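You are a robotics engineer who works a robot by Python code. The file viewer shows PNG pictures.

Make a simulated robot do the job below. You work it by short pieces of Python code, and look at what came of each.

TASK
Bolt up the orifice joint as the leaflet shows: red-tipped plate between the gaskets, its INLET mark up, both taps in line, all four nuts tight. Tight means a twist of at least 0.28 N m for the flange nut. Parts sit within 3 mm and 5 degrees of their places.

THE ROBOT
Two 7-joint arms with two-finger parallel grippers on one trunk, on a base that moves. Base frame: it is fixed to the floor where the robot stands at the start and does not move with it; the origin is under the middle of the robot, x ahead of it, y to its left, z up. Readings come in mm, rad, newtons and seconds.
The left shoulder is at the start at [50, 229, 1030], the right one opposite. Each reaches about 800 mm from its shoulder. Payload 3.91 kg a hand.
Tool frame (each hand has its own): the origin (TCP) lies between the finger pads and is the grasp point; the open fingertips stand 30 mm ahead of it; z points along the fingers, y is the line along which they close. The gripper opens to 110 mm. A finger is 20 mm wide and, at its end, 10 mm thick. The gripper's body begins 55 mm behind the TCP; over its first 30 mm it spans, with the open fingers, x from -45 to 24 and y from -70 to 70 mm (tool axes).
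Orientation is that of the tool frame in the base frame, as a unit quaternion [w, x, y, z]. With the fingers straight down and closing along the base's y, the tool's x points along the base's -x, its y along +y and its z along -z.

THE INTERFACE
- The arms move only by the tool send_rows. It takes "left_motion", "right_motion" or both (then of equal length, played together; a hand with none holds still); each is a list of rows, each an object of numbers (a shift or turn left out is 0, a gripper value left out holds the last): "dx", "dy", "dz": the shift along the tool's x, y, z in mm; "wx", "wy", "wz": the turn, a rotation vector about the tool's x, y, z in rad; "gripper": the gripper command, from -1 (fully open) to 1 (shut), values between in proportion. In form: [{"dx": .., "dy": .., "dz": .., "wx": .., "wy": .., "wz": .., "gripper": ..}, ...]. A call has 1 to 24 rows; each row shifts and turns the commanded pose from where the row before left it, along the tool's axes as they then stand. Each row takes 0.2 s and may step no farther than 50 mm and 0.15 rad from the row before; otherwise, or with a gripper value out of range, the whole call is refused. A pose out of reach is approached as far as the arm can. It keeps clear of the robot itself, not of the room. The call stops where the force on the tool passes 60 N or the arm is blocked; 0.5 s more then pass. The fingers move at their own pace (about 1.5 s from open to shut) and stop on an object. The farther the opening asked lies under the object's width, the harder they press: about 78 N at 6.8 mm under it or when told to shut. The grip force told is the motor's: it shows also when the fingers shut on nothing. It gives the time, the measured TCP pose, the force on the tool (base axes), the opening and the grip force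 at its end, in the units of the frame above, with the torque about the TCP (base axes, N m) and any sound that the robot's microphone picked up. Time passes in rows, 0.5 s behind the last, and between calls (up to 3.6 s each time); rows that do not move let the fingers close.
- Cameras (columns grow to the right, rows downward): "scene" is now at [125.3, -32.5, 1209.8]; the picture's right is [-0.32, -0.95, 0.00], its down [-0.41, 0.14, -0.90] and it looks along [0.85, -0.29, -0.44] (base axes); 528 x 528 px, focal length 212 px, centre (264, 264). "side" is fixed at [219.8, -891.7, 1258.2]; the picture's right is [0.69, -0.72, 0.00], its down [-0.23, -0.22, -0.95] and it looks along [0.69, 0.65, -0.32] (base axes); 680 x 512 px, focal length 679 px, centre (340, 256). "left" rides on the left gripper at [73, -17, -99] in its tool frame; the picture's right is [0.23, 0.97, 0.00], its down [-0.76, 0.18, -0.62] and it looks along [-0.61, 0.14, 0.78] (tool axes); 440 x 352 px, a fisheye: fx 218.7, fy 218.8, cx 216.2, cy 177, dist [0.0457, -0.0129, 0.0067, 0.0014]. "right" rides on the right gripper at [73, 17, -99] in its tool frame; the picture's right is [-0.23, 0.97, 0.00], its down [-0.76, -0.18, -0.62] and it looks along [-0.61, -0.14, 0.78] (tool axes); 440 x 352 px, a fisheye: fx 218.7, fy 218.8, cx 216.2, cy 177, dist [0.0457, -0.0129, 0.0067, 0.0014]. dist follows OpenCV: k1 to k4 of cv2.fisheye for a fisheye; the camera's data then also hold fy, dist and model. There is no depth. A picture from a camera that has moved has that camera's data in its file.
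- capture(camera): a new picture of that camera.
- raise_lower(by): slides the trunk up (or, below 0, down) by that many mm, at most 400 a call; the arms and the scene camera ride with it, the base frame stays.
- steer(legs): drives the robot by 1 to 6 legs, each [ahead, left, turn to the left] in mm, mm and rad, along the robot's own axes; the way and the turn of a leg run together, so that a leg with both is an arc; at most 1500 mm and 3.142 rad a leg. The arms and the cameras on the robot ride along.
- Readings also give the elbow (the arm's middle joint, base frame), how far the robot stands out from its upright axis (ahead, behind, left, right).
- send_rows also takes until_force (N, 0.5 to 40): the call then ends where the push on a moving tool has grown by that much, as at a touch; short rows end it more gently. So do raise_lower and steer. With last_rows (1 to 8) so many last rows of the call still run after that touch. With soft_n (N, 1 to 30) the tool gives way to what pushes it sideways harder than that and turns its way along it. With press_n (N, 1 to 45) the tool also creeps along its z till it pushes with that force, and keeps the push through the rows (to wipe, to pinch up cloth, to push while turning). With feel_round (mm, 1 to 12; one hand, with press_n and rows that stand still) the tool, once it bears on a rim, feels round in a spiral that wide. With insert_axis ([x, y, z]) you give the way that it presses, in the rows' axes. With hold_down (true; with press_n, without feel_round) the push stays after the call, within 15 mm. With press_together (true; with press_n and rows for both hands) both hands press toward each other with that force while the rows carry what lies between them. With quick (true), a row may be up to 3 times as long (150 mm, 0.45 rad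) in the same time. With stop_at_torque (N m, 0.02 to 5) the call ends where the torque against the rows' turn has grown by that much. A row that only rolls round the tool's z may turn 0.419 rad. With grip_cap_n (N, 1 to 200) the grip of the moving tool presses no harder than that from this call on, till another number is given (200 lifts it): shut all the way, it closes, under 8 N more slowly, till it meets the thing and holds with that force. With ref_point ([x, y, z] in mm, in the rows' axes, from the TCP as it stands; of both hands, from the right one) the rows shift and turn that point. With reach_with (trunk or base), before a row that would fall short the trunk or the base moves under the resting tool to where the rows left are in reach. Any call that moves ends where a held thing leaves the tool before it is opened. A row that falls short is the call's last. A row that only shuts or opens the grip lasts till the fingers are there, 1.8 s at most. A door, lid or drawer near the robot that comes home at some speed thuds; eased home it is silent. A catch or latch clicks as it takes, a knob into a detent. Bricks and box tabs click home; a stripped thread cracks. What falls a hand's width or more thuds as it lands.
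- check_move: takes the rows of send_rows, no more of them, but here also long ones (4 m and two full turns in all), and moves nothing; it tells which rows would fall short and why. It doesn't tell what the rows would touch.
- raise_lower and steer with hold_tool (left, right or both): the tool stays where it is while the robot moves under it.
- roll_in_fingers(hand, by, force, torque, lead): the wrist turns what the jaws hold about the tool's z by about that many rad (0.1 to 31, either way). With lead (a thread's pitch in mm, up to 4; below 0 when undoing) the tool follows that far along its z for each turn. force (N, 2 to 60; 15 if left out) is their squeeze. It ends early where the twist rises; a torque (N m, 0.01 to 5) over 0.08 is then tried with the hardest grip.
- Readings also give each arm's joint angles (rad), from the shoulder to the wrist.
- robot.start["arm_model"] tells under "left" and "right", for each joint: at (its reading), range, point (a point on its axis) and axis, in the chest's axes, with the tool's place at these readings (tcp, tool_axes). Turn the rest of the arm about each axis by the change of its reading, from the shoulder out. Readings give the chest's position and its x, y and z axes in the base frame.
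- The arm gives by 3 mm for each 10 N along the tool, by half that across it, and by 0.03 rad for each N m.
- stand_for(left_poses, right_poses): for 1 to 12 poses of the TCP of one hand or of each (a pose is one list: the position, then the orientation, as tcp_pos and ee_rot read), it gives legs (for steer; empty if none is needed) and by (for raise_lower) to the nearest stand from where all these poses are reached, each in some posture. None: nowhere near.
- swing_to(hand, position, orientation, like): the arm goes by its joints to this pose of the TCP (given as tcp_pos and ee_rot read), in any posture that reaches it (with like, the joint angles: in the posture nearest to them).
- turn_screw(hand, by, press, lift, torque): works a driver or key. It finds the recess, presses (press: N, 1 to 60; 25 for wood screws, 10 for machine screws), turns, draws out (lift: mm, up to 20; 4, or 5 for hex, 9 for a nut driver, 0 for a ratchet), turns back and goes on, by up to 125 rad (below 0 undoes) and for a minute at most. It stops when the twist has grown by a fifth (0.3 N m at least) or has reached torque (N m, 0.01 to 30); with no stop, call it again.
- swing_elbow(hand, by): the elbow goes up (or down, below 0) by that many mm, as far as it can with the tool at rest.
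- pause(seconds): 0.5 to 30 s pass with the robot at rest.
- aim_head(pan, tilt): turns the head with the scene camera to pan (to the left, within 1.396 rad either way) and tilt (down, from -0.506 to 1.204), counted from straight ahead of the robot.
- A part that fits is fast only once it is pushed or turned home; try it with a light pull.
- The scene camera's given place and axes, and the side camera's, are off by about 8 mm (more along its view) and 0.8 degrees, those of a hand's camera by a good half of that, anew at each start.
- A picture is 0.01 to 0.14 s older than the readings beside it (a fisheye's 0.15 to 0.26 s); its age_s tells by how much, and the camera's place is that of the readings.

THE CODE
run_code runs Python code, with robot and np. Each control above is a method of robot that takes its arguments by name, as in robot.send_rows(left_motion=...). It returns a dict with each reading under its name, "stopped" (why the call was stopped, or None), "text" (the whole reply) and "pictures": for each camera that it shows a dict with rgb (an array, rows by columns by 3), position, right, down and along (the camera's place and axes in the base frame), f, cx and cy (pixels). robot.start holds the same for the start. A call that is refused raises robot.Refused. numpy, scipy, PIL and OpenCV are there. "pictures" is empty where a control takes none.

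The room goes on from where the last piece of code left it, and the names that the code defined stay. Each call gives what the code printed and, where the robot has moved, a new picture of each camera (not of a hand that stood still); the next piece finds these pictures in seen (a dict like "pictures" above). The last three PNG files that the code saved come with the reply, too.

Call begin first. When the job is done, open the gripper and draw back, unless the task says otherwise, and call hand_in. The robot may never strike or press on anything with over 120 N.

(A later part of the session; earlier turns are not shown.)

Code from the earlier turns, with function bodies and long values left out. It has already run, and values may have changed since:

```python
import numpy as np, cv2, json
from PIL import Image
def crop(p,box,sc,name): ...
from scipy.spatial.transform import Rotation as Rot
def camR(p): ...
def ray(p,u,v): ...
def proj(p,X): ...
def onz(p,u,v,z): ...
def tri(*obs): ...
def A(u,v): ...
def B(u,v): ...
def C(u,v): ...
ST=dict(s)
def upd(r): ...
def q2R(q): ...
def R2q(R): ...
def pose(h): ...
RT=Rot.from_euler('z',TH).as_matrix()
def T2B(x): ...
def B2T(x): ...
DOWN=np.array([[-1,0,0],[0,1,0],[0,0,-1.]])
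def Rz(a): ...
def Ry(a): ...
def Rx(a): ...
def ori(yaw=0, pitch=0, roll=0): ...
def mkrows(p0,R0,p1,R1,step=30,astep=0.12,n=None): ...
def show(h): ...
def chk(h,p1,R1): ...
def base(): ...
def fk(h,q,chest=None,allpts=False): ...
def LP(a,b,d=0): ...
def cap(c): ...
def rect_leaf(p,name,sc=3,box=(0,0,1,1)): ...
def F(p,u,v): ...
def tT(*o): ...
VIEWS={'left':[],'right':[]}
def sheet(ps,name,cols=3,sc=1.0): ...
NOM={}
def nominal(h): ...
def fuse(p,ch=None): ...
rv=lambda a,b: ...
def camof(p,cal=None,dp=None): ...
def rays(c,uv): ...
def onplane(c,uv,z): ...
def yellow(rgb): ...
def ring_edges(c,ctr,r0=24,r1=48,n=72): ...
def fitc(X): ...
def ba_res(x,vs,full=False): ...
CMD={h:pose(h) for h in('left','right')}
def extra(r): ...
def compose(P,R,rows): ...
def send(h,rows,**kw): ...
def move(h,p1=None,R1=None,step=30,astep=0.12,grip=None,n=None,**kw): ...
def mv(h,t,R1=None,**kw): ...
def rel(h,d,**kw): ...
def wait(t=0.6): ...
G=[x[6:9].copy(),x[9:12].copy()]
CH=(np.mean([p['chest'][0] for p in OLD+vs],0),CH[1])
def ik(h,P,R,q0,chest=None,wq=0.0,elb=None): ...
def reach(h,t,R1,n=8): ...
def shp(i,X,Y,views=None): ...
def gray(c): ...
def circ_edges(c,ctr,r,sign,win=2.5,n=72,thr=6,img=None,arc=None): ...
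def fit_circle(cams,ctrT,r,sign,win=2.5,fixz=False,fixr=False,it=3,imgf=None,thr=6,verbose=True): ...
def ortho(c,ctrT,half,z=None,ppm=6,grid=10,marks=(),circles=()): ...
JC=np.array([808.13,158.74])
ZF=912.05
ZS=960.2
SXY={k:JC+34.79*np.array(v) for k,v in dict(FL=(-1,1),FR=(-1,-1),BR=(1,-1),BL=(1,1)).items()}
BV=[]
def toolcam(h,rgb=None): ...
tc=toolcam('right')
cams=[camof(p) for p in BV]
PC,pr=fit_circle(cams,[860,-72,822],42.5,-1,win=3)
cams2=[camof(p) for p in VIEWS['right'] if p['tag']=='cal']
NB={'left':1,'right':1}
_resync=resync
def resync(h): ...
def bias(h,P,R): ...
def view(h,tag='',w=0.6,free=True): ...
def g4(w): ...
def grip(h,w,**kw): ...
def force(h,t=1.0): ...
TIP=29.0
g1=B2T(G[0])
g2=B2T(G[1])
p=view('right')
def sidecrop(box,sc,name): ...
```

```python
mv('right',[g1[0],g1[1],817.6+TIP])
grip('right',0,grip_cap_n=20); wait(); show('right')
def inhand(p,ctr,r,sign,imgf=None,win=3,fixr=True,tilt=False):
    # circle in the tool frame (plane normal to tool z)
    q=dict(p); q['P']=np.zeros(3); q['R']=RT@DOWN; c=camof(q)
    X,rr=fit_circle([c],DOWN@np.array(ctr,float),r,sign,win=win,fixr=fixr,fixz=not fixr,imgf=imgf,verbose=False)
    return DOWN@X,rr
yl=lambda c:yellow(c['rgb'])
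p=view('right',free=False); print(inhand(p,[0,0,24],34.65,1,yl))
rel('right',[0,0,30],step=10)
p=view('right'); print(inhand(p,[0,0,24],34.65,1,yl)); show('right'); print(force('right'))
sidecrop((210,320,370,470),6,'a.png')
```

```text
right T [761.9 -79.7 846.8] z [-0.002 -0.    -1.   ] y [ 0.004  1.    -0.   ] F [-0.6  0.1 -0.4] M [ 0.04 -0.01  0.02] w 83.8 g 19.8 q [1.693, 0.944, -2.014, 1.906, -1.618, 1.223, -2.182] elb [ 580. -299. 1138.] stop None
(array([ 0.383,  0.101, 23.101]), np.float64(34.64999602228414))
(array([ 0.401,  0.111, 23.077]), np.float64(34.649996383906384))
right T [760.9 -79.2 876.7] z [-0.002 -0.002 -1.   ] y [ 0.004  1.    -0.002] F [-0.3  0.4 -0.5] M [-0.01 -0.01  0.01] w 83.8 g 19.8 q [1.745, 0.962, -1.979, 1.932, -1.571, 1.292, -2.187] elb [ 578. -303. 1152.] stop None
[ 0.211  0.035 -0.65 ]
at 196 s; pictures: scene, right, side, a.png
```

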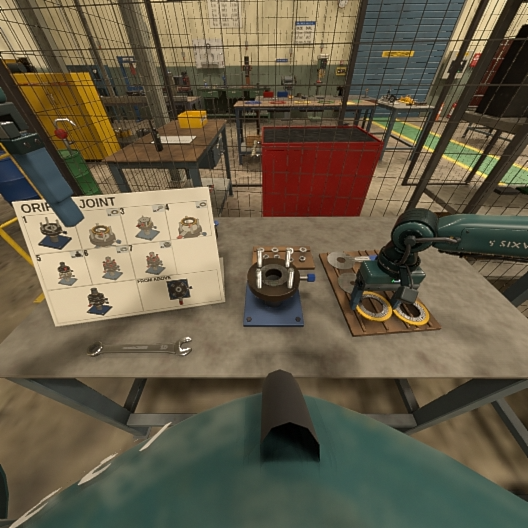

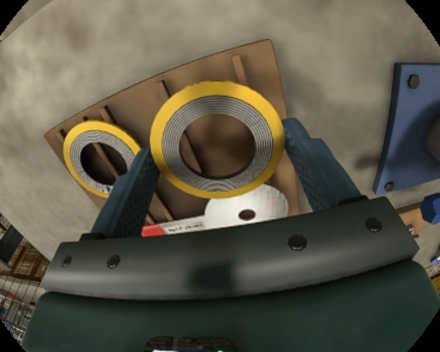

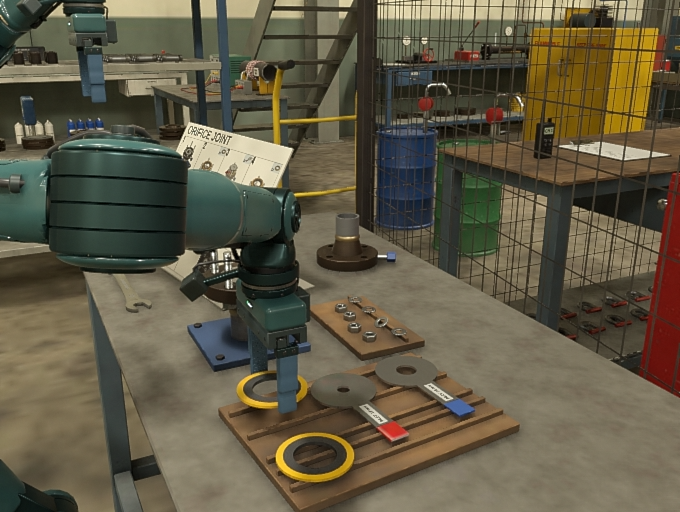

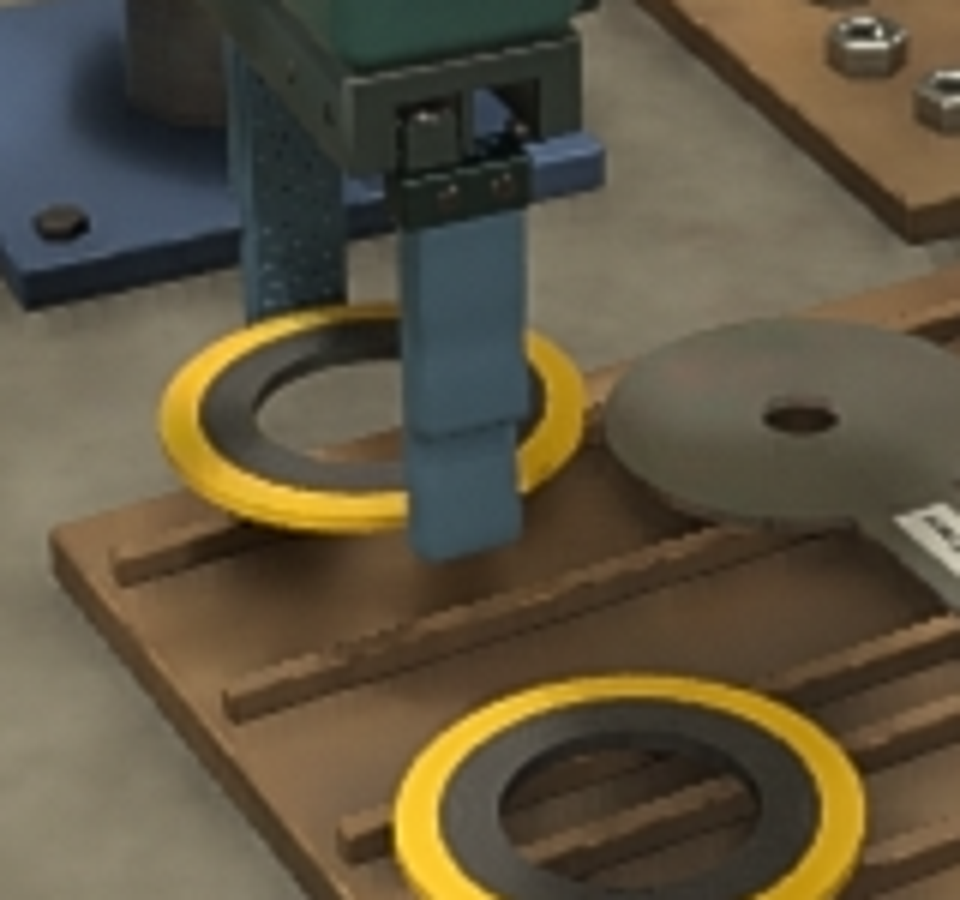

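```python
mv('right',[g1[0],g1[1],1015])
mv('right',[JC[0]+0.3,JC[1],1015])
mv('right',[JC[0]+0.3,JC[1],993],step=8)
p=view('right'); print(inhand(p,[0,0,23],34.65,1,yl)); show('right'); print(B2T(p['Pf']-p['cmd'][0]))
c=camof(p)
fit_circle([c],[*JC,B2T(p['P'])[2]-23.1],34.65,1,fixz=True,imgf=yl)
fit_circle([c],[*JC,ZF],36.35,-1,fixz=True,fixr=True)
fit_circle([c],[*JC,ZF],19.93,1,fixz=True,fixr=True)
Image.fromarray(ortho(c,[*JC,ZS],60,ppm=8,circles=[(*s_,6) for s_ in SXY.values()])).save('a.png')
sidecrop((180,190,320,330),6,'b.png')
```

```text
(array([ 0.371,  0.088, 23.138]), np.float64(34.64999766134662))
right T [808.7 158.8 993.3] z [-0.002 -0.002 -1.   ] y [ 0.004  1.    -0.002] F [-0.1 -0.3 -0.9] M [-0.02  0.   -0.02] w 83.8 g 20.3 q [1.873, 0.237, -1.789, 1.477, -1.264, 1.463, -1.948] elb [ 680. -111. 1213.] stop None
[0.28  0.147 0.237]
circle [808.18 158.84 970.04] r 34.63 n [72] mad 0.0
circle [807.9  159.25 912.05] r 36.35 n [53] mad 0.21
circle [807.81 159.19 912.05] r 19.93 n [55] mad 0.13
at 201 s; pictures: scene, right, side, a.png, b.png
```

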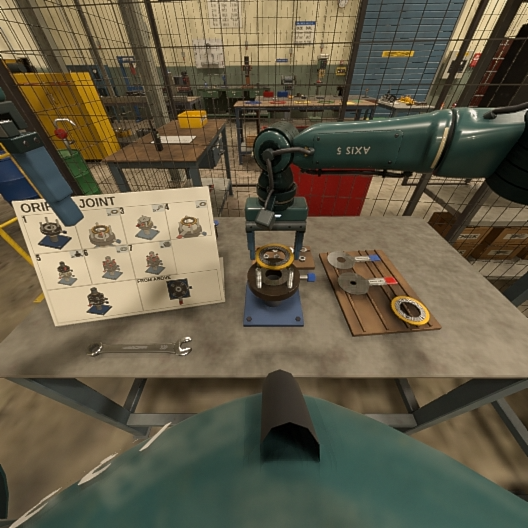

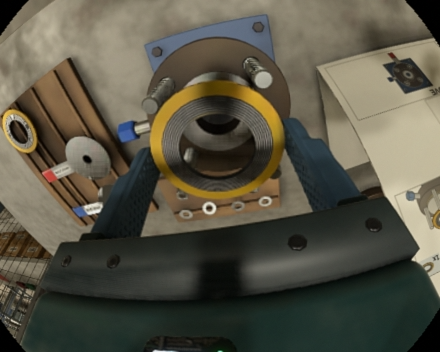

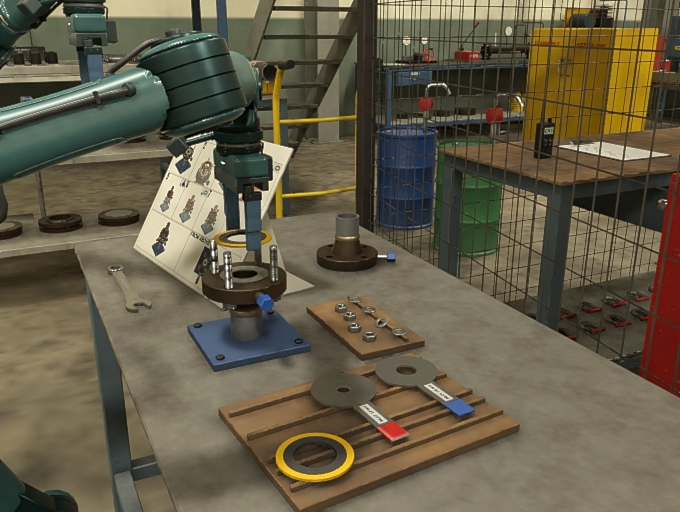

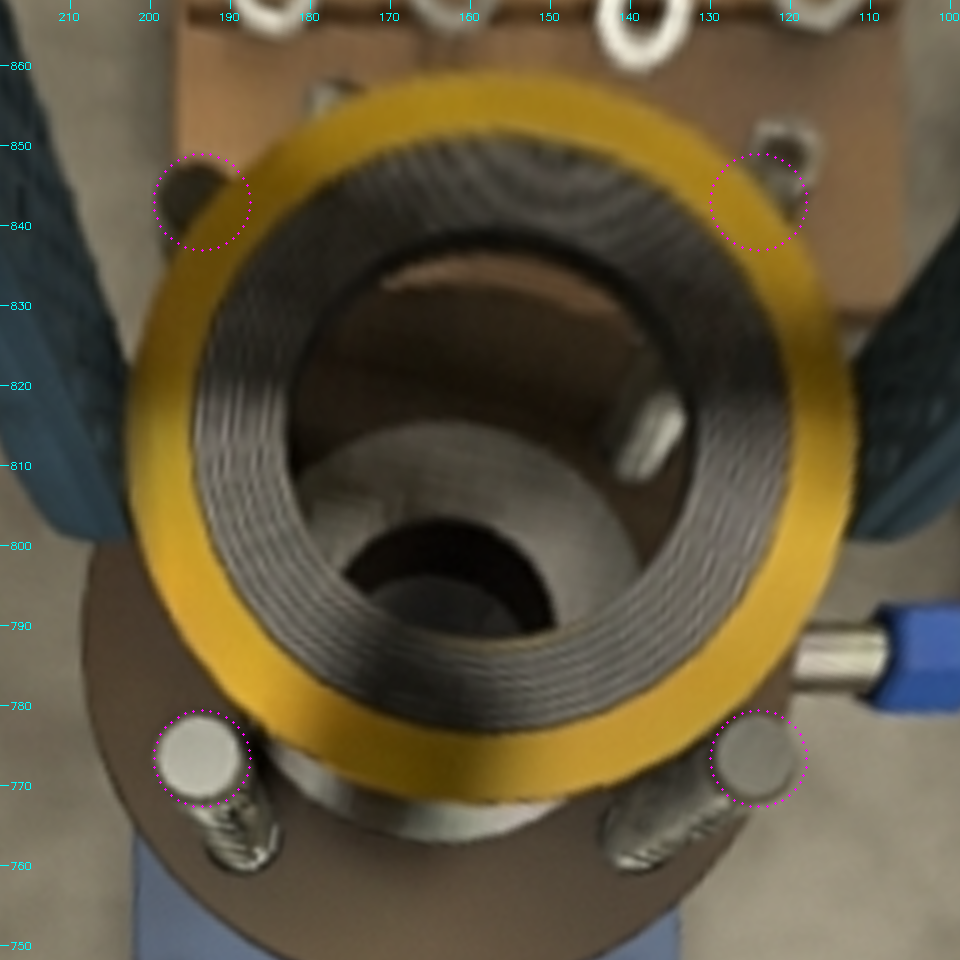

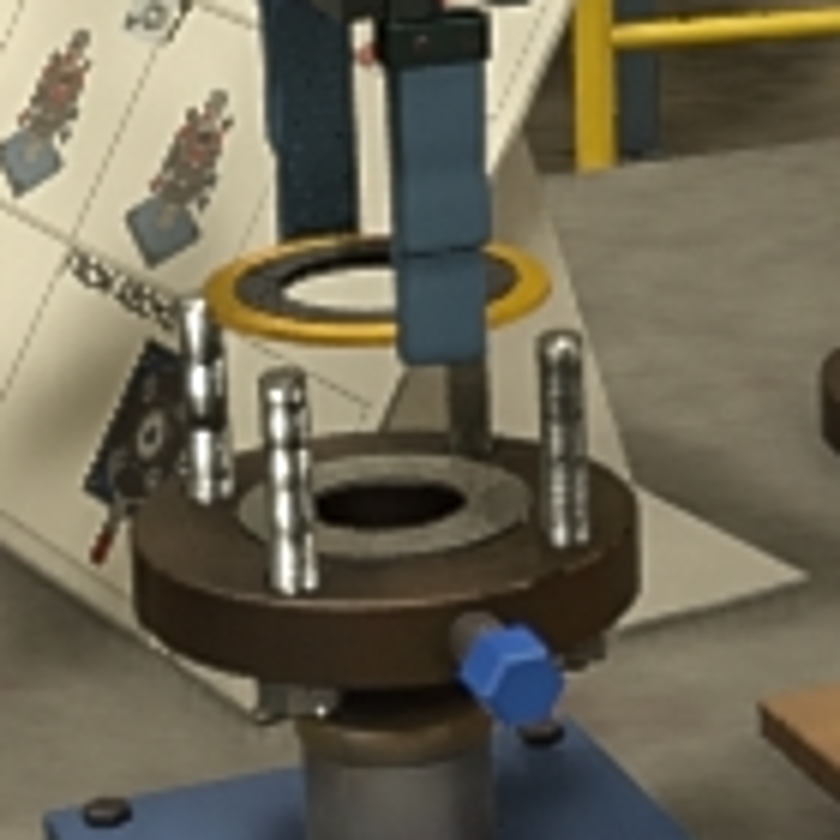

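```python
tx,ty=JC[0]+0.15,JC[1]+0.3
r=mv('right',[tx,ty,978],step=1.5,until_force=2.5); show('right')
if not r['stopped']:
    r=mv('right',[tx,ty,944],step=3,until_force=2.5); show('right')
p=view('right'); print(inhand(p,[0,0,23],34.65,1,yl))
if not r['stopped']:
    for z in np.arange(942,936,-0.7):
        mv('right',[tx,ty,z]); f=force('right'); print(round(z,1),f.round(2),B2T(ST['right_wrist_torque']).round(2))
        if f[2]>1.5: break
p=view('right',free=False); print(inhand(p,[0,0,23],34.65,1,yl))
sidecrop((180,210,320,330),6,'b.png')
```

```text
right T [808.2 157.9 978.1] z [-0.002 -0.002 -1.   ] y [ 0.002  1.    -0.002] F [-0.7 -0.6 -0.5] M [-0.    0.01  0.02] w 83.7 g 19.6 q [1.848, 0.237, -1.803, 1.487, -1.285, 1.438, -1.939] elb [ 684. -113. 1204.] stop None
right T [810.1 158.4 945.1] z [-0.002 -0.002 -1.   ] y [ 0.004  1.    -0.002] F [ 0.1  0.  -0.9] M [-0.02  0.03 -0.01] w 83.7 g 19.4 q [1.794, 0.236, -1.834, 1.497, -1.335, 1.384, -1.927] elb [ 689. -110. 1186.] stop None
(array([ 0.352,  0.1  , 23.194]), np.float64(34.649996177030026))
942.0 [-0.07 -0.19 -0.77] [ 0.01 -0.03  0.01]
941.3 [ 0.03 -0.03 -0.47] [-0.01 -0.01  0.05]
940.6 [-0.18 -0.26 -0.59] [ 0.02 -0.02 -0.02]
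939.9 [ 0.33 -0.31 -0.46] [ 0.03 -0.02 -0.02]
939.2 [-0.02 -0.67 -0.32] [-0.05 -0.01 -0.04]
938.5 [ 0.15 -0.84  2.05] [ 0.11 -0.03  0.02]
(array([ 0.346,  0.103, 23.178]), np.float64(34.64999671021317))
at 216 s; pictures: scene, right, side, b.png
```

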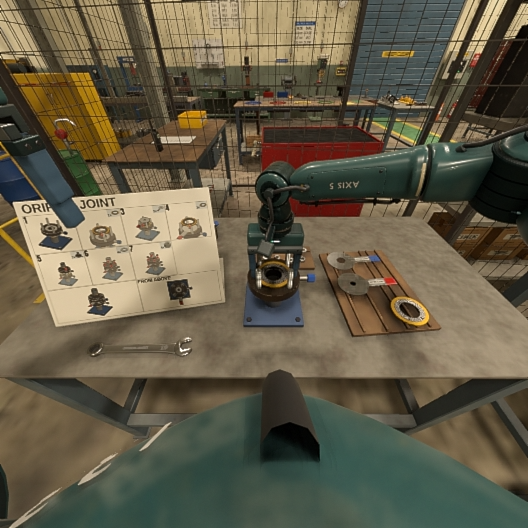

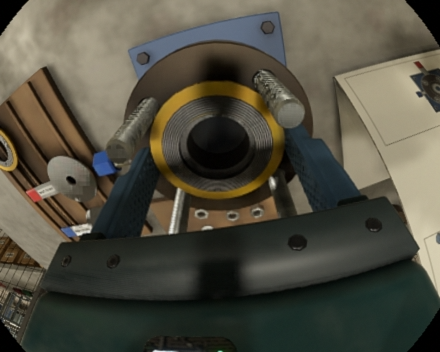

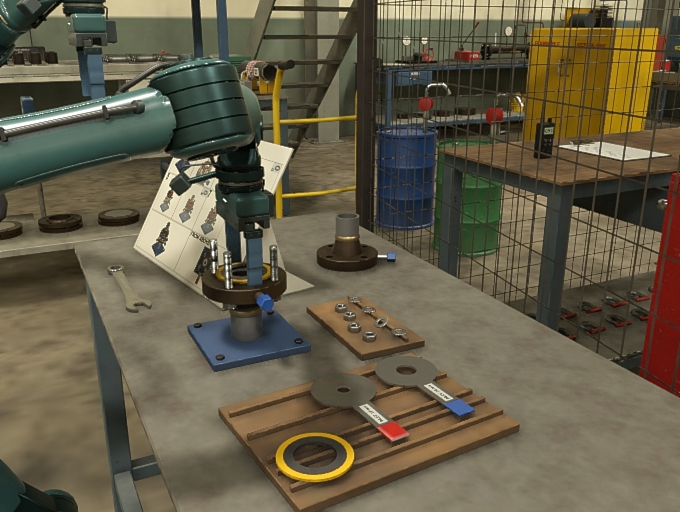

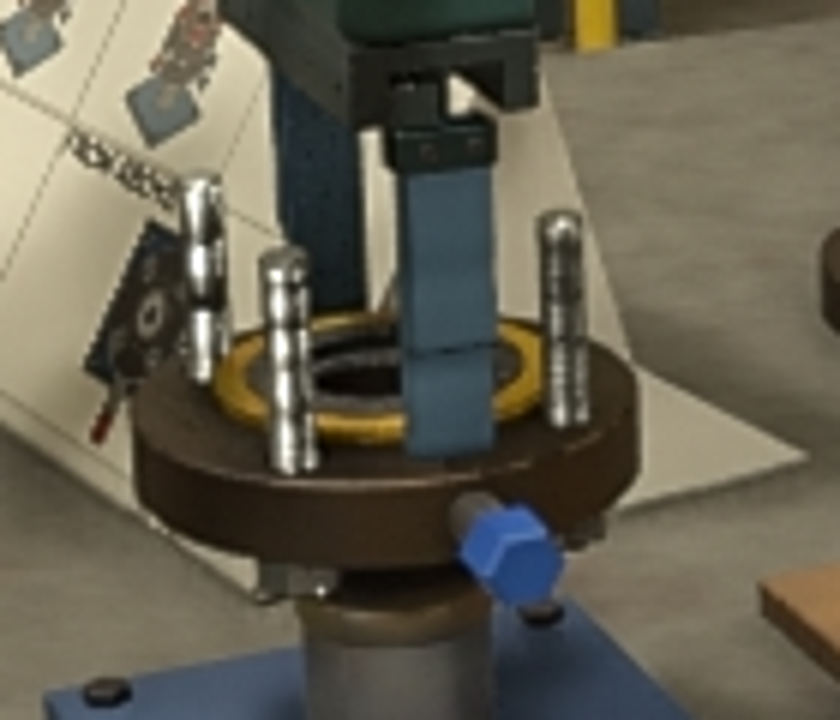

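```python
mv('right',[tx,ty,939.2]); grip('right',95); wait()
mv('right',[tx,ty,1015],step=15)
p=view('right'); c=camof(p)
fit_circle([c],[*JC,916.5],34.65,1,fixr=True,imgf=yl)
fit_circle([c],[*JC,916.5],34.65,1,fixz=True,imgf=yl)
sidecrop((180,210,320,330),6,'b.png')
PCx=np.array([860.9,-71.7]); ha=-85.35
hd=np.array([np.cos(np.radians(ha)),np.sin(np.radians(ha))])
gp=PCx+56*hd; print(gp)
mv('right',[*gp,1015],ori(ha),grip=g4(42))
mv('right',[*gp,865])
p=view('right'); show('right'); print(B2T(p['Pf']-p['cmd'][0])); c=camof(p)
fit_circle([c],[*PCx,822],42.55,0,fixz=True)
fit_circle([c],[*PCx,822],8.8,0,fixz=True)
Image.fromarray(ortho(c,[865,-125,822],(45,85),ppm=7,marks=[PCx,gp,PCx+90*hd])).save('a.png')
```

```text
circle [807.58 158.11 915.81] r 34.65 n [72] mad 0.07
circle [807.33 158.17 916.5 ] r 34.52 n [72] mad 0.07
[ 865.44  -127.516]
right T [ 865.7 -126.9  864.8] z [-0.001 -0.002 -1.   ] y [ 0.997  0.08  -0.001] F [-0.6 -0.7  0.4] M [ 0.04  0.04 -0.01] w 41.7 g 0.1 q [1.751, 0.78, -2.082, 1.415, -1.374, 1.215, -1.082] elb [ 616. -265. 1156.] stop None
[1.106 0.656 0.731]
circle [860.12 -71.73 822.  ] r 42.56 n [50] mad 0.01
circle [860.19 -71.79 822.  ] r 8.75 n [72] mad 0.01
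at 226 s; pictures: scene, right, side, b.png, a.png
```

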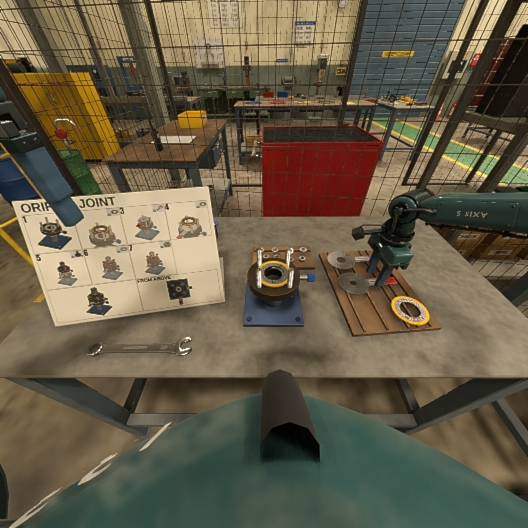

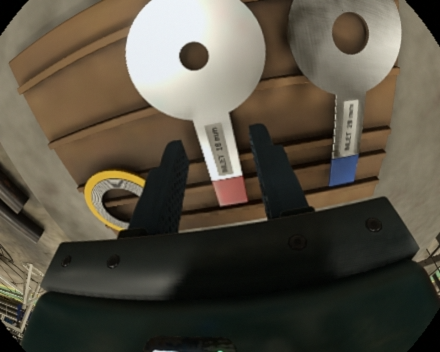

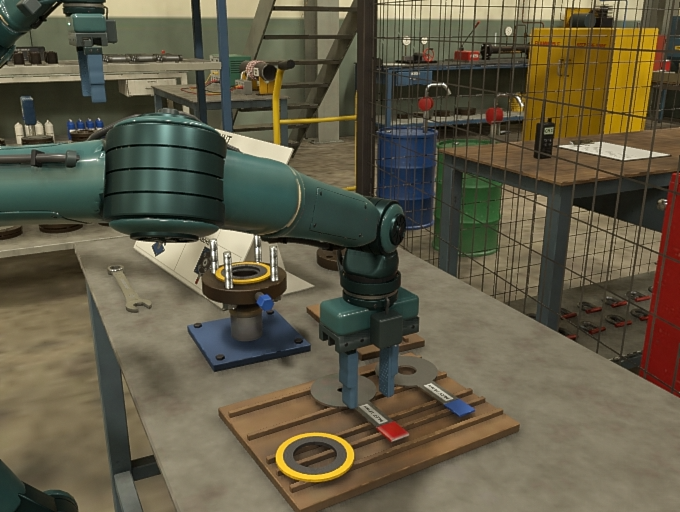

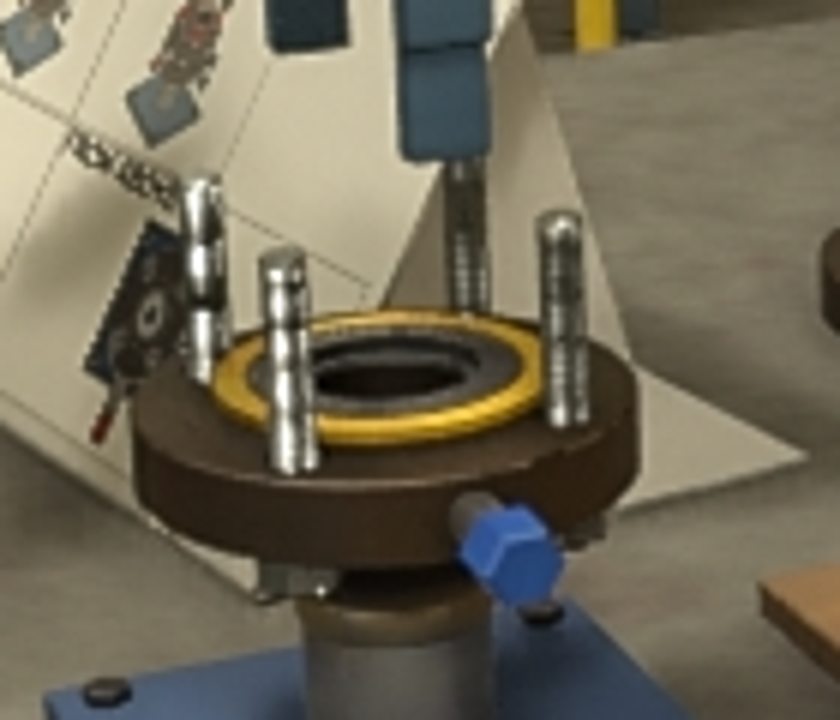

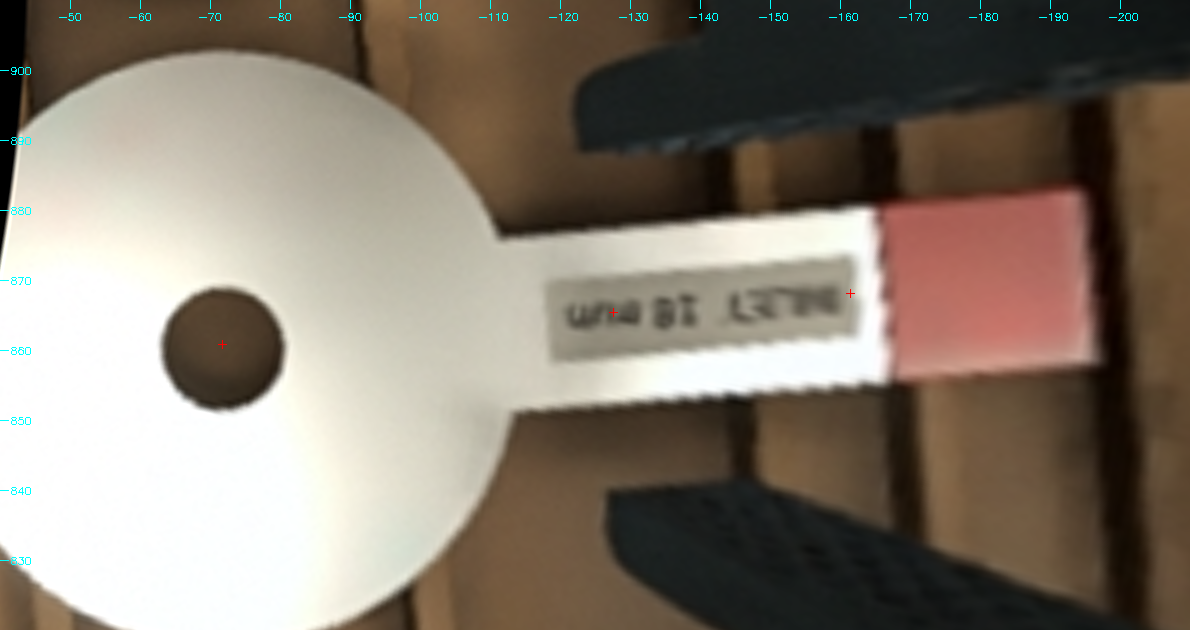

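```python
gp=np.array([860.15,-71.75])+55*hd
r=mv('right',[*gp,816.2+TIP],ori(-85.5),step=5,until_force=4); show('right')
if not r['stopped']:
    grip('right',0,grip_cap_n=45); wait(); show('right')
    p=view('right',free=False); print(inhand(p,[55,0,23],42.55,0),inhand(p,[55,0,23],8.8,0,fixr=False))
    rel('right',[0,0,25],step=6)
    p=view('right'); print(inhand(p,[55,0,23],42.55,0),inhand(p,[55,0,23],8.8,0,fixr=False)); show('right'); print(force('right'))
sidecrop((290,310,450,460),6,'a.png')
```

```text
right T [ 865.4 -125.4  844.7] z [ 0.  0. -1.] y [0.997 0.083 0.   ] F [-0.3  0.8 -0.5] M [ 0.02 -0.03  0.01] w 41.7 g 0.0 q [1.709, 0.77, -2.087, 1.405, -1.391, 1.178, -1.079] elb [ 619. -262. 1147.] stop None
right T [ 865.3 -125.5  844.7] z [-0.003 -0.001 -1.   ] y [ 0.997  0.083 -0.003] F [0.1 0.9 0.2] M [0.03 0.   0.03] w 24.3 g 45.3 q [1.709, 0.77, -2.087, 1.405, -1.391, 1.178, -1.079] elb [ 619. -262. 1147.] stop None
(array([54.286, -0.298, 23.395]), np.float64(42.549994781379255)) (array([54.331, -0.17 , 23.   ]), np.float64(8.757672595532371))
(array([54.282, -0.3  , 23.426]), np.float64(42.54999257874867)) (array([54.355, -0.157, 23.   ]), np.float64(8.747507585823882))
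right T [ 866.  -126.4  869.3] z [-0.002 -0.003 -1.   ] y [ 0.997  0.08  -0.002] F [ 0.4 -0.7 -1.6] M [-0.04  0.03  0.03] w 24.3 g 45.6 q [1.754, 0.785, -2.072, 1.426, -1.379, 1.23, -1.077] elb [ 615. -266. 1158.] stop None
[ 0.267  0.056 -1.54 ]
at 232 s; pictures: scene, right, side, a.png
```

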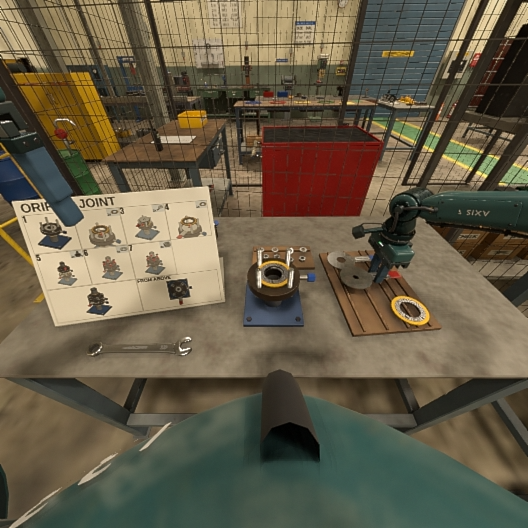

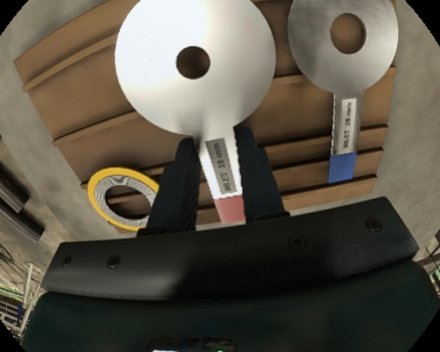

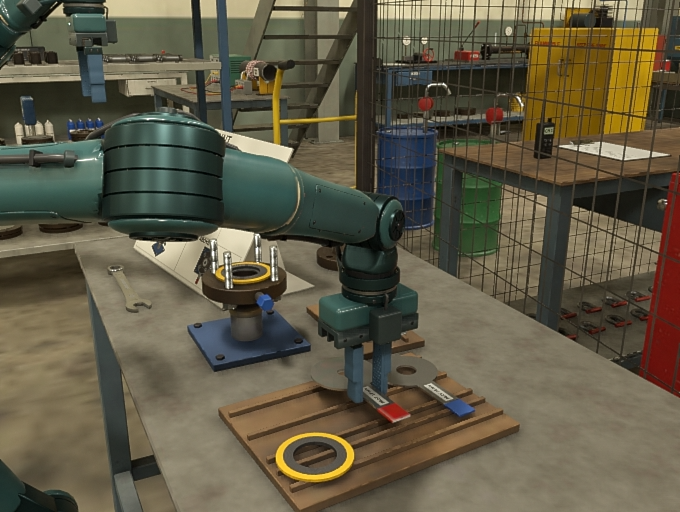

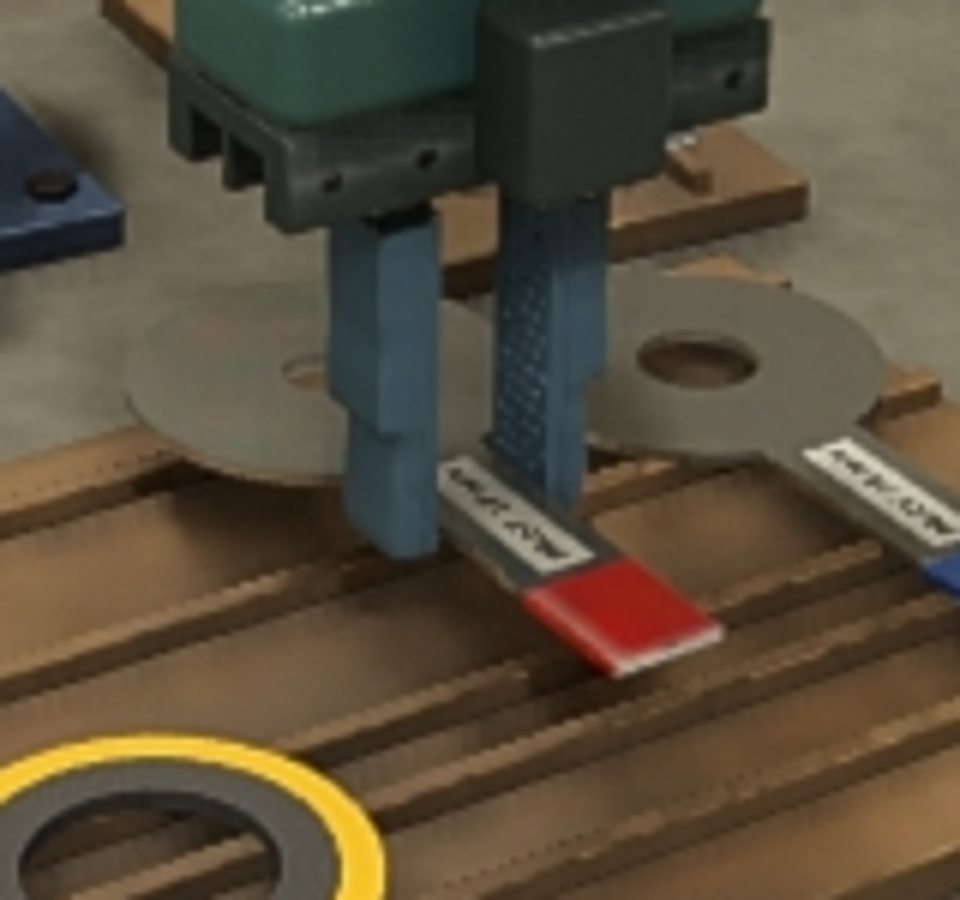

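```python
mv('right',[*gp,1015],step=20)
mv('right',[780,-60,1015],ori(-180))
tx,ty=JC[0]-54.3,JC[1]-0.25
mv('right',[tx,ty,1015],step=25)
mv('right',[tx,ty,992],step=8)
p=view('right'); print(inhand(p,[55,0,23],42.55,0)); show('right'); print(B2T(p['Pf']-p['cmd'][0]))
c=camof(p)
fit_circle([c],[*JC,B2T(p['P'])[2]-23.3],42.55,0,fixz=True)
fit_circle([c],[*JC,B2T(p['P'])[2]-23.3],8.8,0,fixz=True)
for k,v in SXY.items(): print(k,end=' '); fit_circle([c],[*v,ZS],5.3,0,win=1.8,fixz=True,fixr=True)
Image.fromarray(ortho(c,[*JC,ZS],60,ppm=8,circles=[(*s_,6) for s_ in SXY.values()])).save('a.png')
sidecrop((150,190,320,330),6,'b.png')
```

```text
(array([54.389, -0.196, 23.698]), np.float64(42.54997645760607))
right T [755.6 158.6 991.5] z [-0.003  0.004 -1.   ] y [ 0.    -1.    -0.004] F [ 0.5 -0.3 -1.4] M [ 0.04  0.1  -0.03] w 24.3 g 45.6 q [2.103, 0.23, -2.012, 1.712, -1.07, 1.234, 1.278] elb [ 657. -109. 1272.] stop None
[ 1.027 -0.318 -0.215]
circle [808.8  158.54 968.58] r 42.38 n [44] mad 0.06
circle [809.13 157.91 968.58] r 8.29 n [71] mad 0.29
FL circle [772.96 193.17 960.2 ] r 5.3 n [55] mad 0.11
FR circle [772.8  123.67 960.2 ] r 5.3 n [66] mad 0.32
BR circle [842.92 123.95 960.2 ] r 5.3 n [0] mad 0.0
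BL circle [842.13 193.29 960.2 ] r 5.3 n [52] mad 0.19
at 241 s; pictures: scene, right, side, a.png, b.png
```

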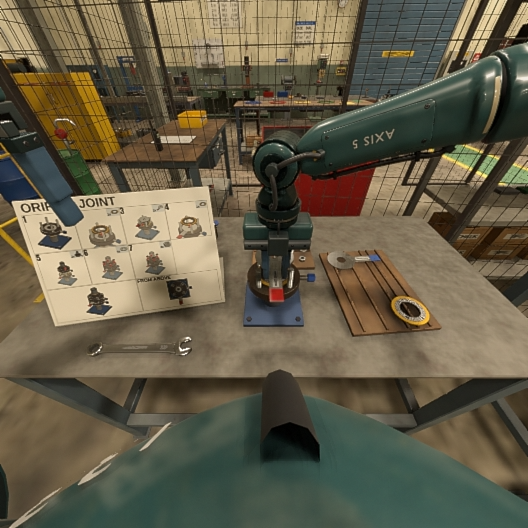

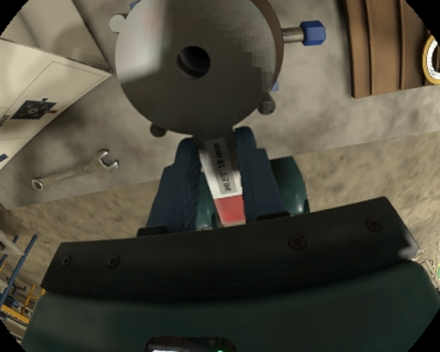

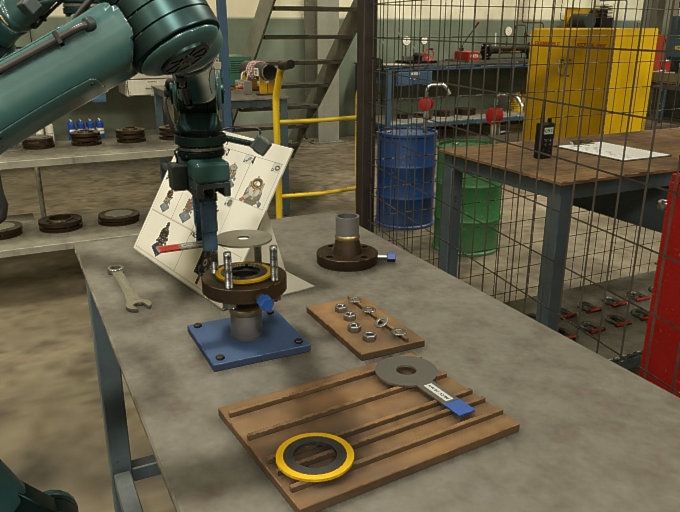

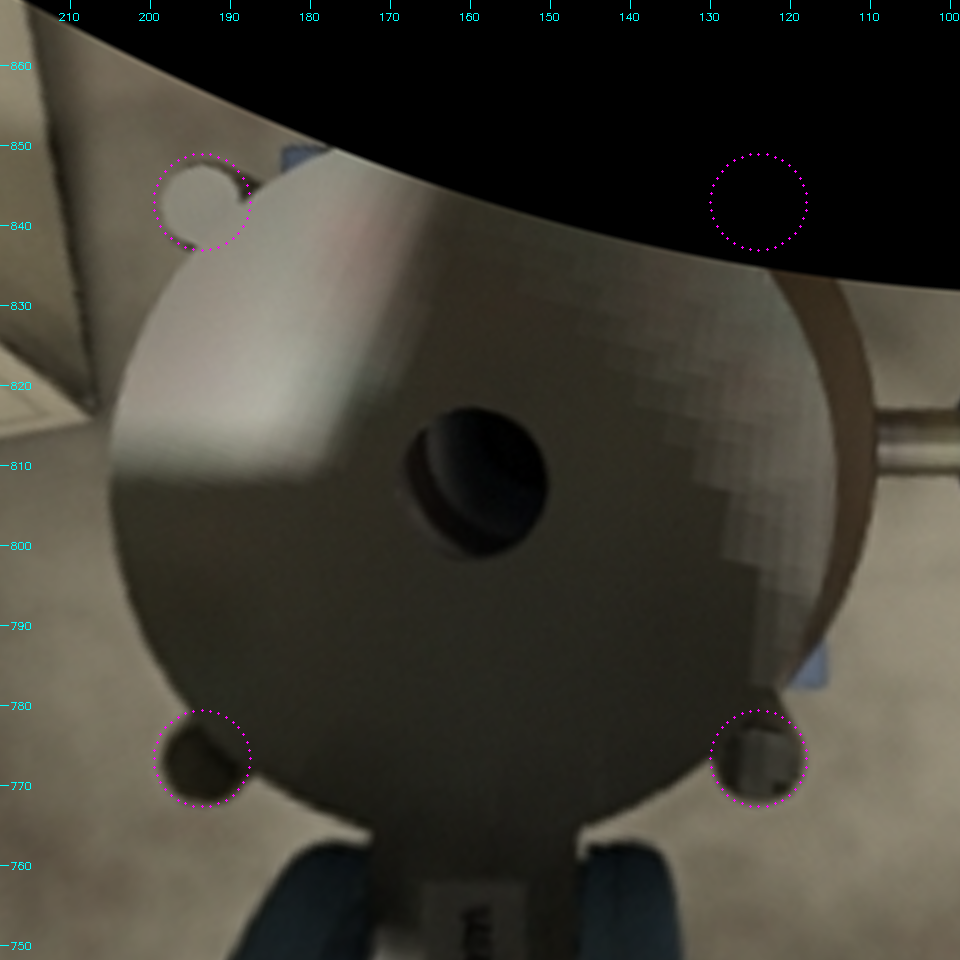

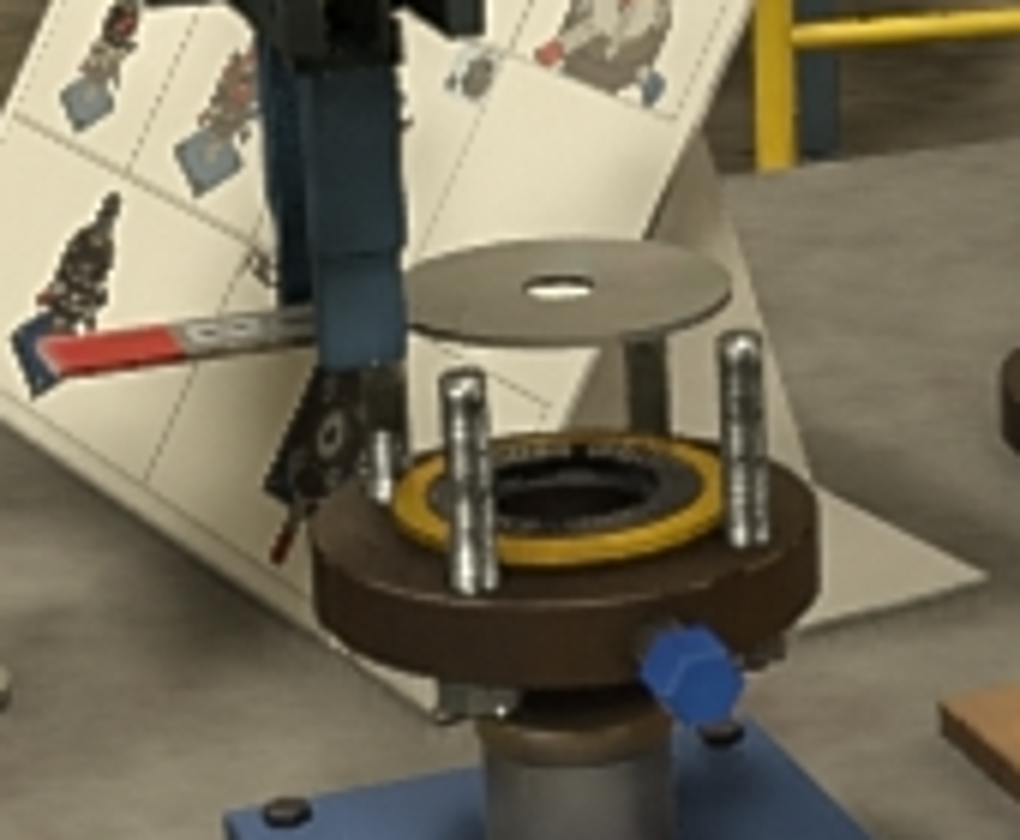

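```python
rel('right',[-1.0,0,-2])
p=view('right',free=False); c=camof(p)
d,_=fit_circle([c],[*JC,B2T(p['P'])[2]-23.3],42.55,0,fixz=True)
o=[fit_circle([c],[*SXY[k],ZS],5.3,0,win=1.8,fixz=True,fixr=True,verbose=False)[0][:2]-SXY[k] for k in('FL','FR','BL')]; print(o, d[:2]-JC-np.mean(o,0))
tx,ty=B2T(CMD['right'][0])[:2]
r=mv('right',[tx,ty,978],step=1.5,until_force=2.5); show('right')
if not r['stopped']:
    r=mv('right',[tx,ty,946],step=3,until_force=2.5); show('right')
if not r['stopped']:
    for z in np.arange(944,938,-0.6):
        mv('right',[tx,ty,z]); f=force('right'); print(round(z,1),f.round(2),B2T(ST['right_wrist_torque']).round(2))
        if f[2]>0: break
p=view('right',free=False); print(inhand(p,[55,0,23],42.55,0))
sidecrop((150,210,320,330),6,'b.png')
```

```text
circle [807.14 158.5  967.28] r 42.37 n [45] mad 0.07
[array([-1.106, -0.245]), array([-0.903, -0.459]), array([-1.219,  0.066])] [ 0.087 -0.032]
right T [753.1 158.1 977.1] z [-0.003  0.004 -1.   ] y [ 0.    -1.    -0.004] F [-0.4 -1.2 -1.8] M [ 0.03  0.07 -0.02] w 24.3 g 45.6 q [2.082, 0.227, -2.028, 1.723, -1.094, 1.206, 1.29] elb [ 660. -110. 1265.] stop None
right T [754.1 158.2 946.3] z [-0.003  0.004 -1.   ] y [ 0.    -1.    -0.004] F [-0.2  0.3 -1.4] M [0.03 0.05 0.02] w 24.3 g 45.2 q [2.03, 0.211, -2.066, 1.731, -1.148, 1.148, 1.314] elb [ 663. -106. 1254.] stop None
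944.0 [-0.27  0.09 -1.63] [-0.03  0.08 -0.03]
943.4 [ 0.06 -0.15 -1.71] [-0.02  0.08 -0.02]
942.8 [ 0.01  0.05 -1.43] [-0.01  0.03 -0.01]
942.2 [-0.17  0.12 -0.69] [ 0.02 -0.02 -0.01]
941.6 [ 0.18 -0.25 -0.92] [-0.02 -0.02  0.03]
941.0 [-0.2  -0.51  2.25] [-0.03 -0.01 -0.03]
(array([54.323, -0.149, 23.522]), np.float64(42.549984768566986))
at 256 s; pictures: scene, right, side, b.png
```

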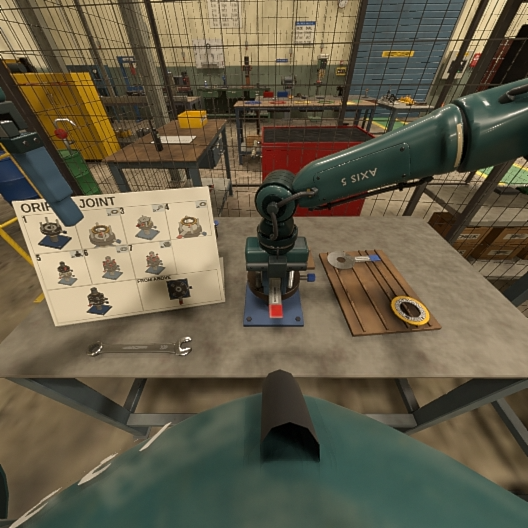

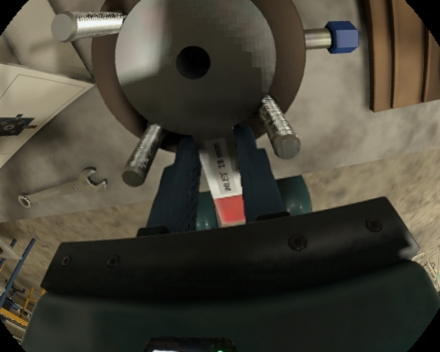

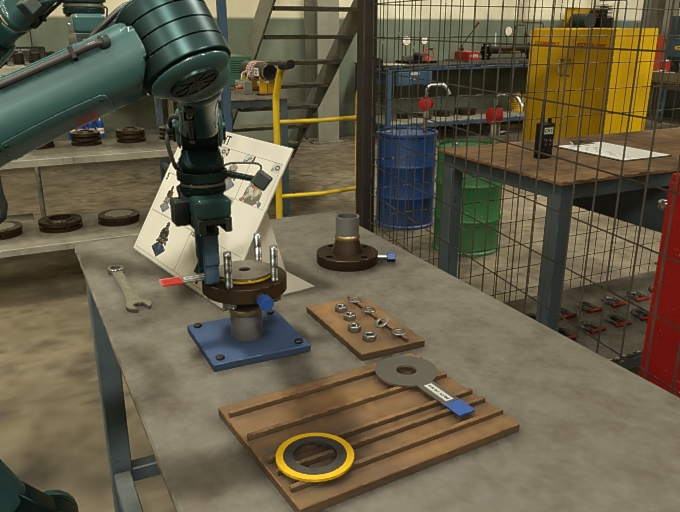

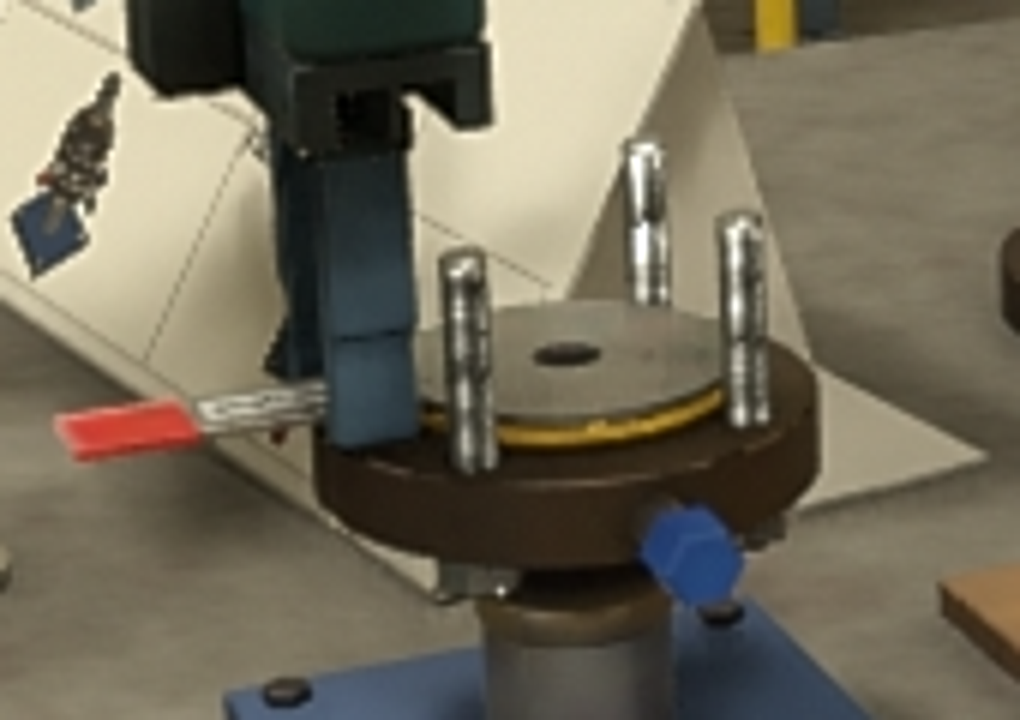

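```python
mv('right',[tx,ty,941.4]); grip('right',33); wait()
mv('right',[tx,ty,965],step=8); mv('right',[tx,ty,1015])
mv('right',[780,JC[1],1015],grip=g4(96))
p=view('right'); c=camof(p); print(B2T(p['Pf']-p['cmd'][0]))
fit_circle([c],[*JC,919],42.55,0,fixz=True)
Image.fromarray(ortho(c,[775,JC[1],919],(100,70),ppm=5,marks=[JC,JC-[120,0]])).save('a.png')
mv('right',[g2[0],g2[1]+60,1015],ori(-60))
mv('right',[g2[0],g2[1],960],ori(0))
mv('right',[g2[0],g2[1],865])
p=view('right'); show('right'); print(B2T(p['Pf']-p['cmd'][0]))
d,_=fit_circle([camof(p)],[g2[0],g2[1],823.05],34.6,1,win=2,fixz=True,imgf=yl); print(B2T(p['P']), inhand(p,[0,0,42],34.65,1,yl))
```

```text
[ 0.364 -0.522 -0.213]
circle [808.24 158.57 919.  ] r 42.57 n [63] mad 0.1
right T [ 769.2 -185.6  864.7] z [-0.003  0.004 -1.   ] y [-0.006  1.     0.004] F [-0.1  0.1 -0.4] M [-0.02  0.02 -0.03] w 96.3 g 0.0 q [1.789, 1.161, -2.075, 1.801, -1.55, 1.255, -2.531] elb [ 526. -336. 1144.] stop None
[ 0.42   0.405 -0.416]
circle [ 768.53 -186.52  823.05] r 34.76 n [72] mad 0.01
[ 769.139 -185.668  864.761] (array([ 0.799, -0.954, 41.214]), np.float64(34.64999664163143))
at 270 s; pictures: scene, right, side, a.png
```

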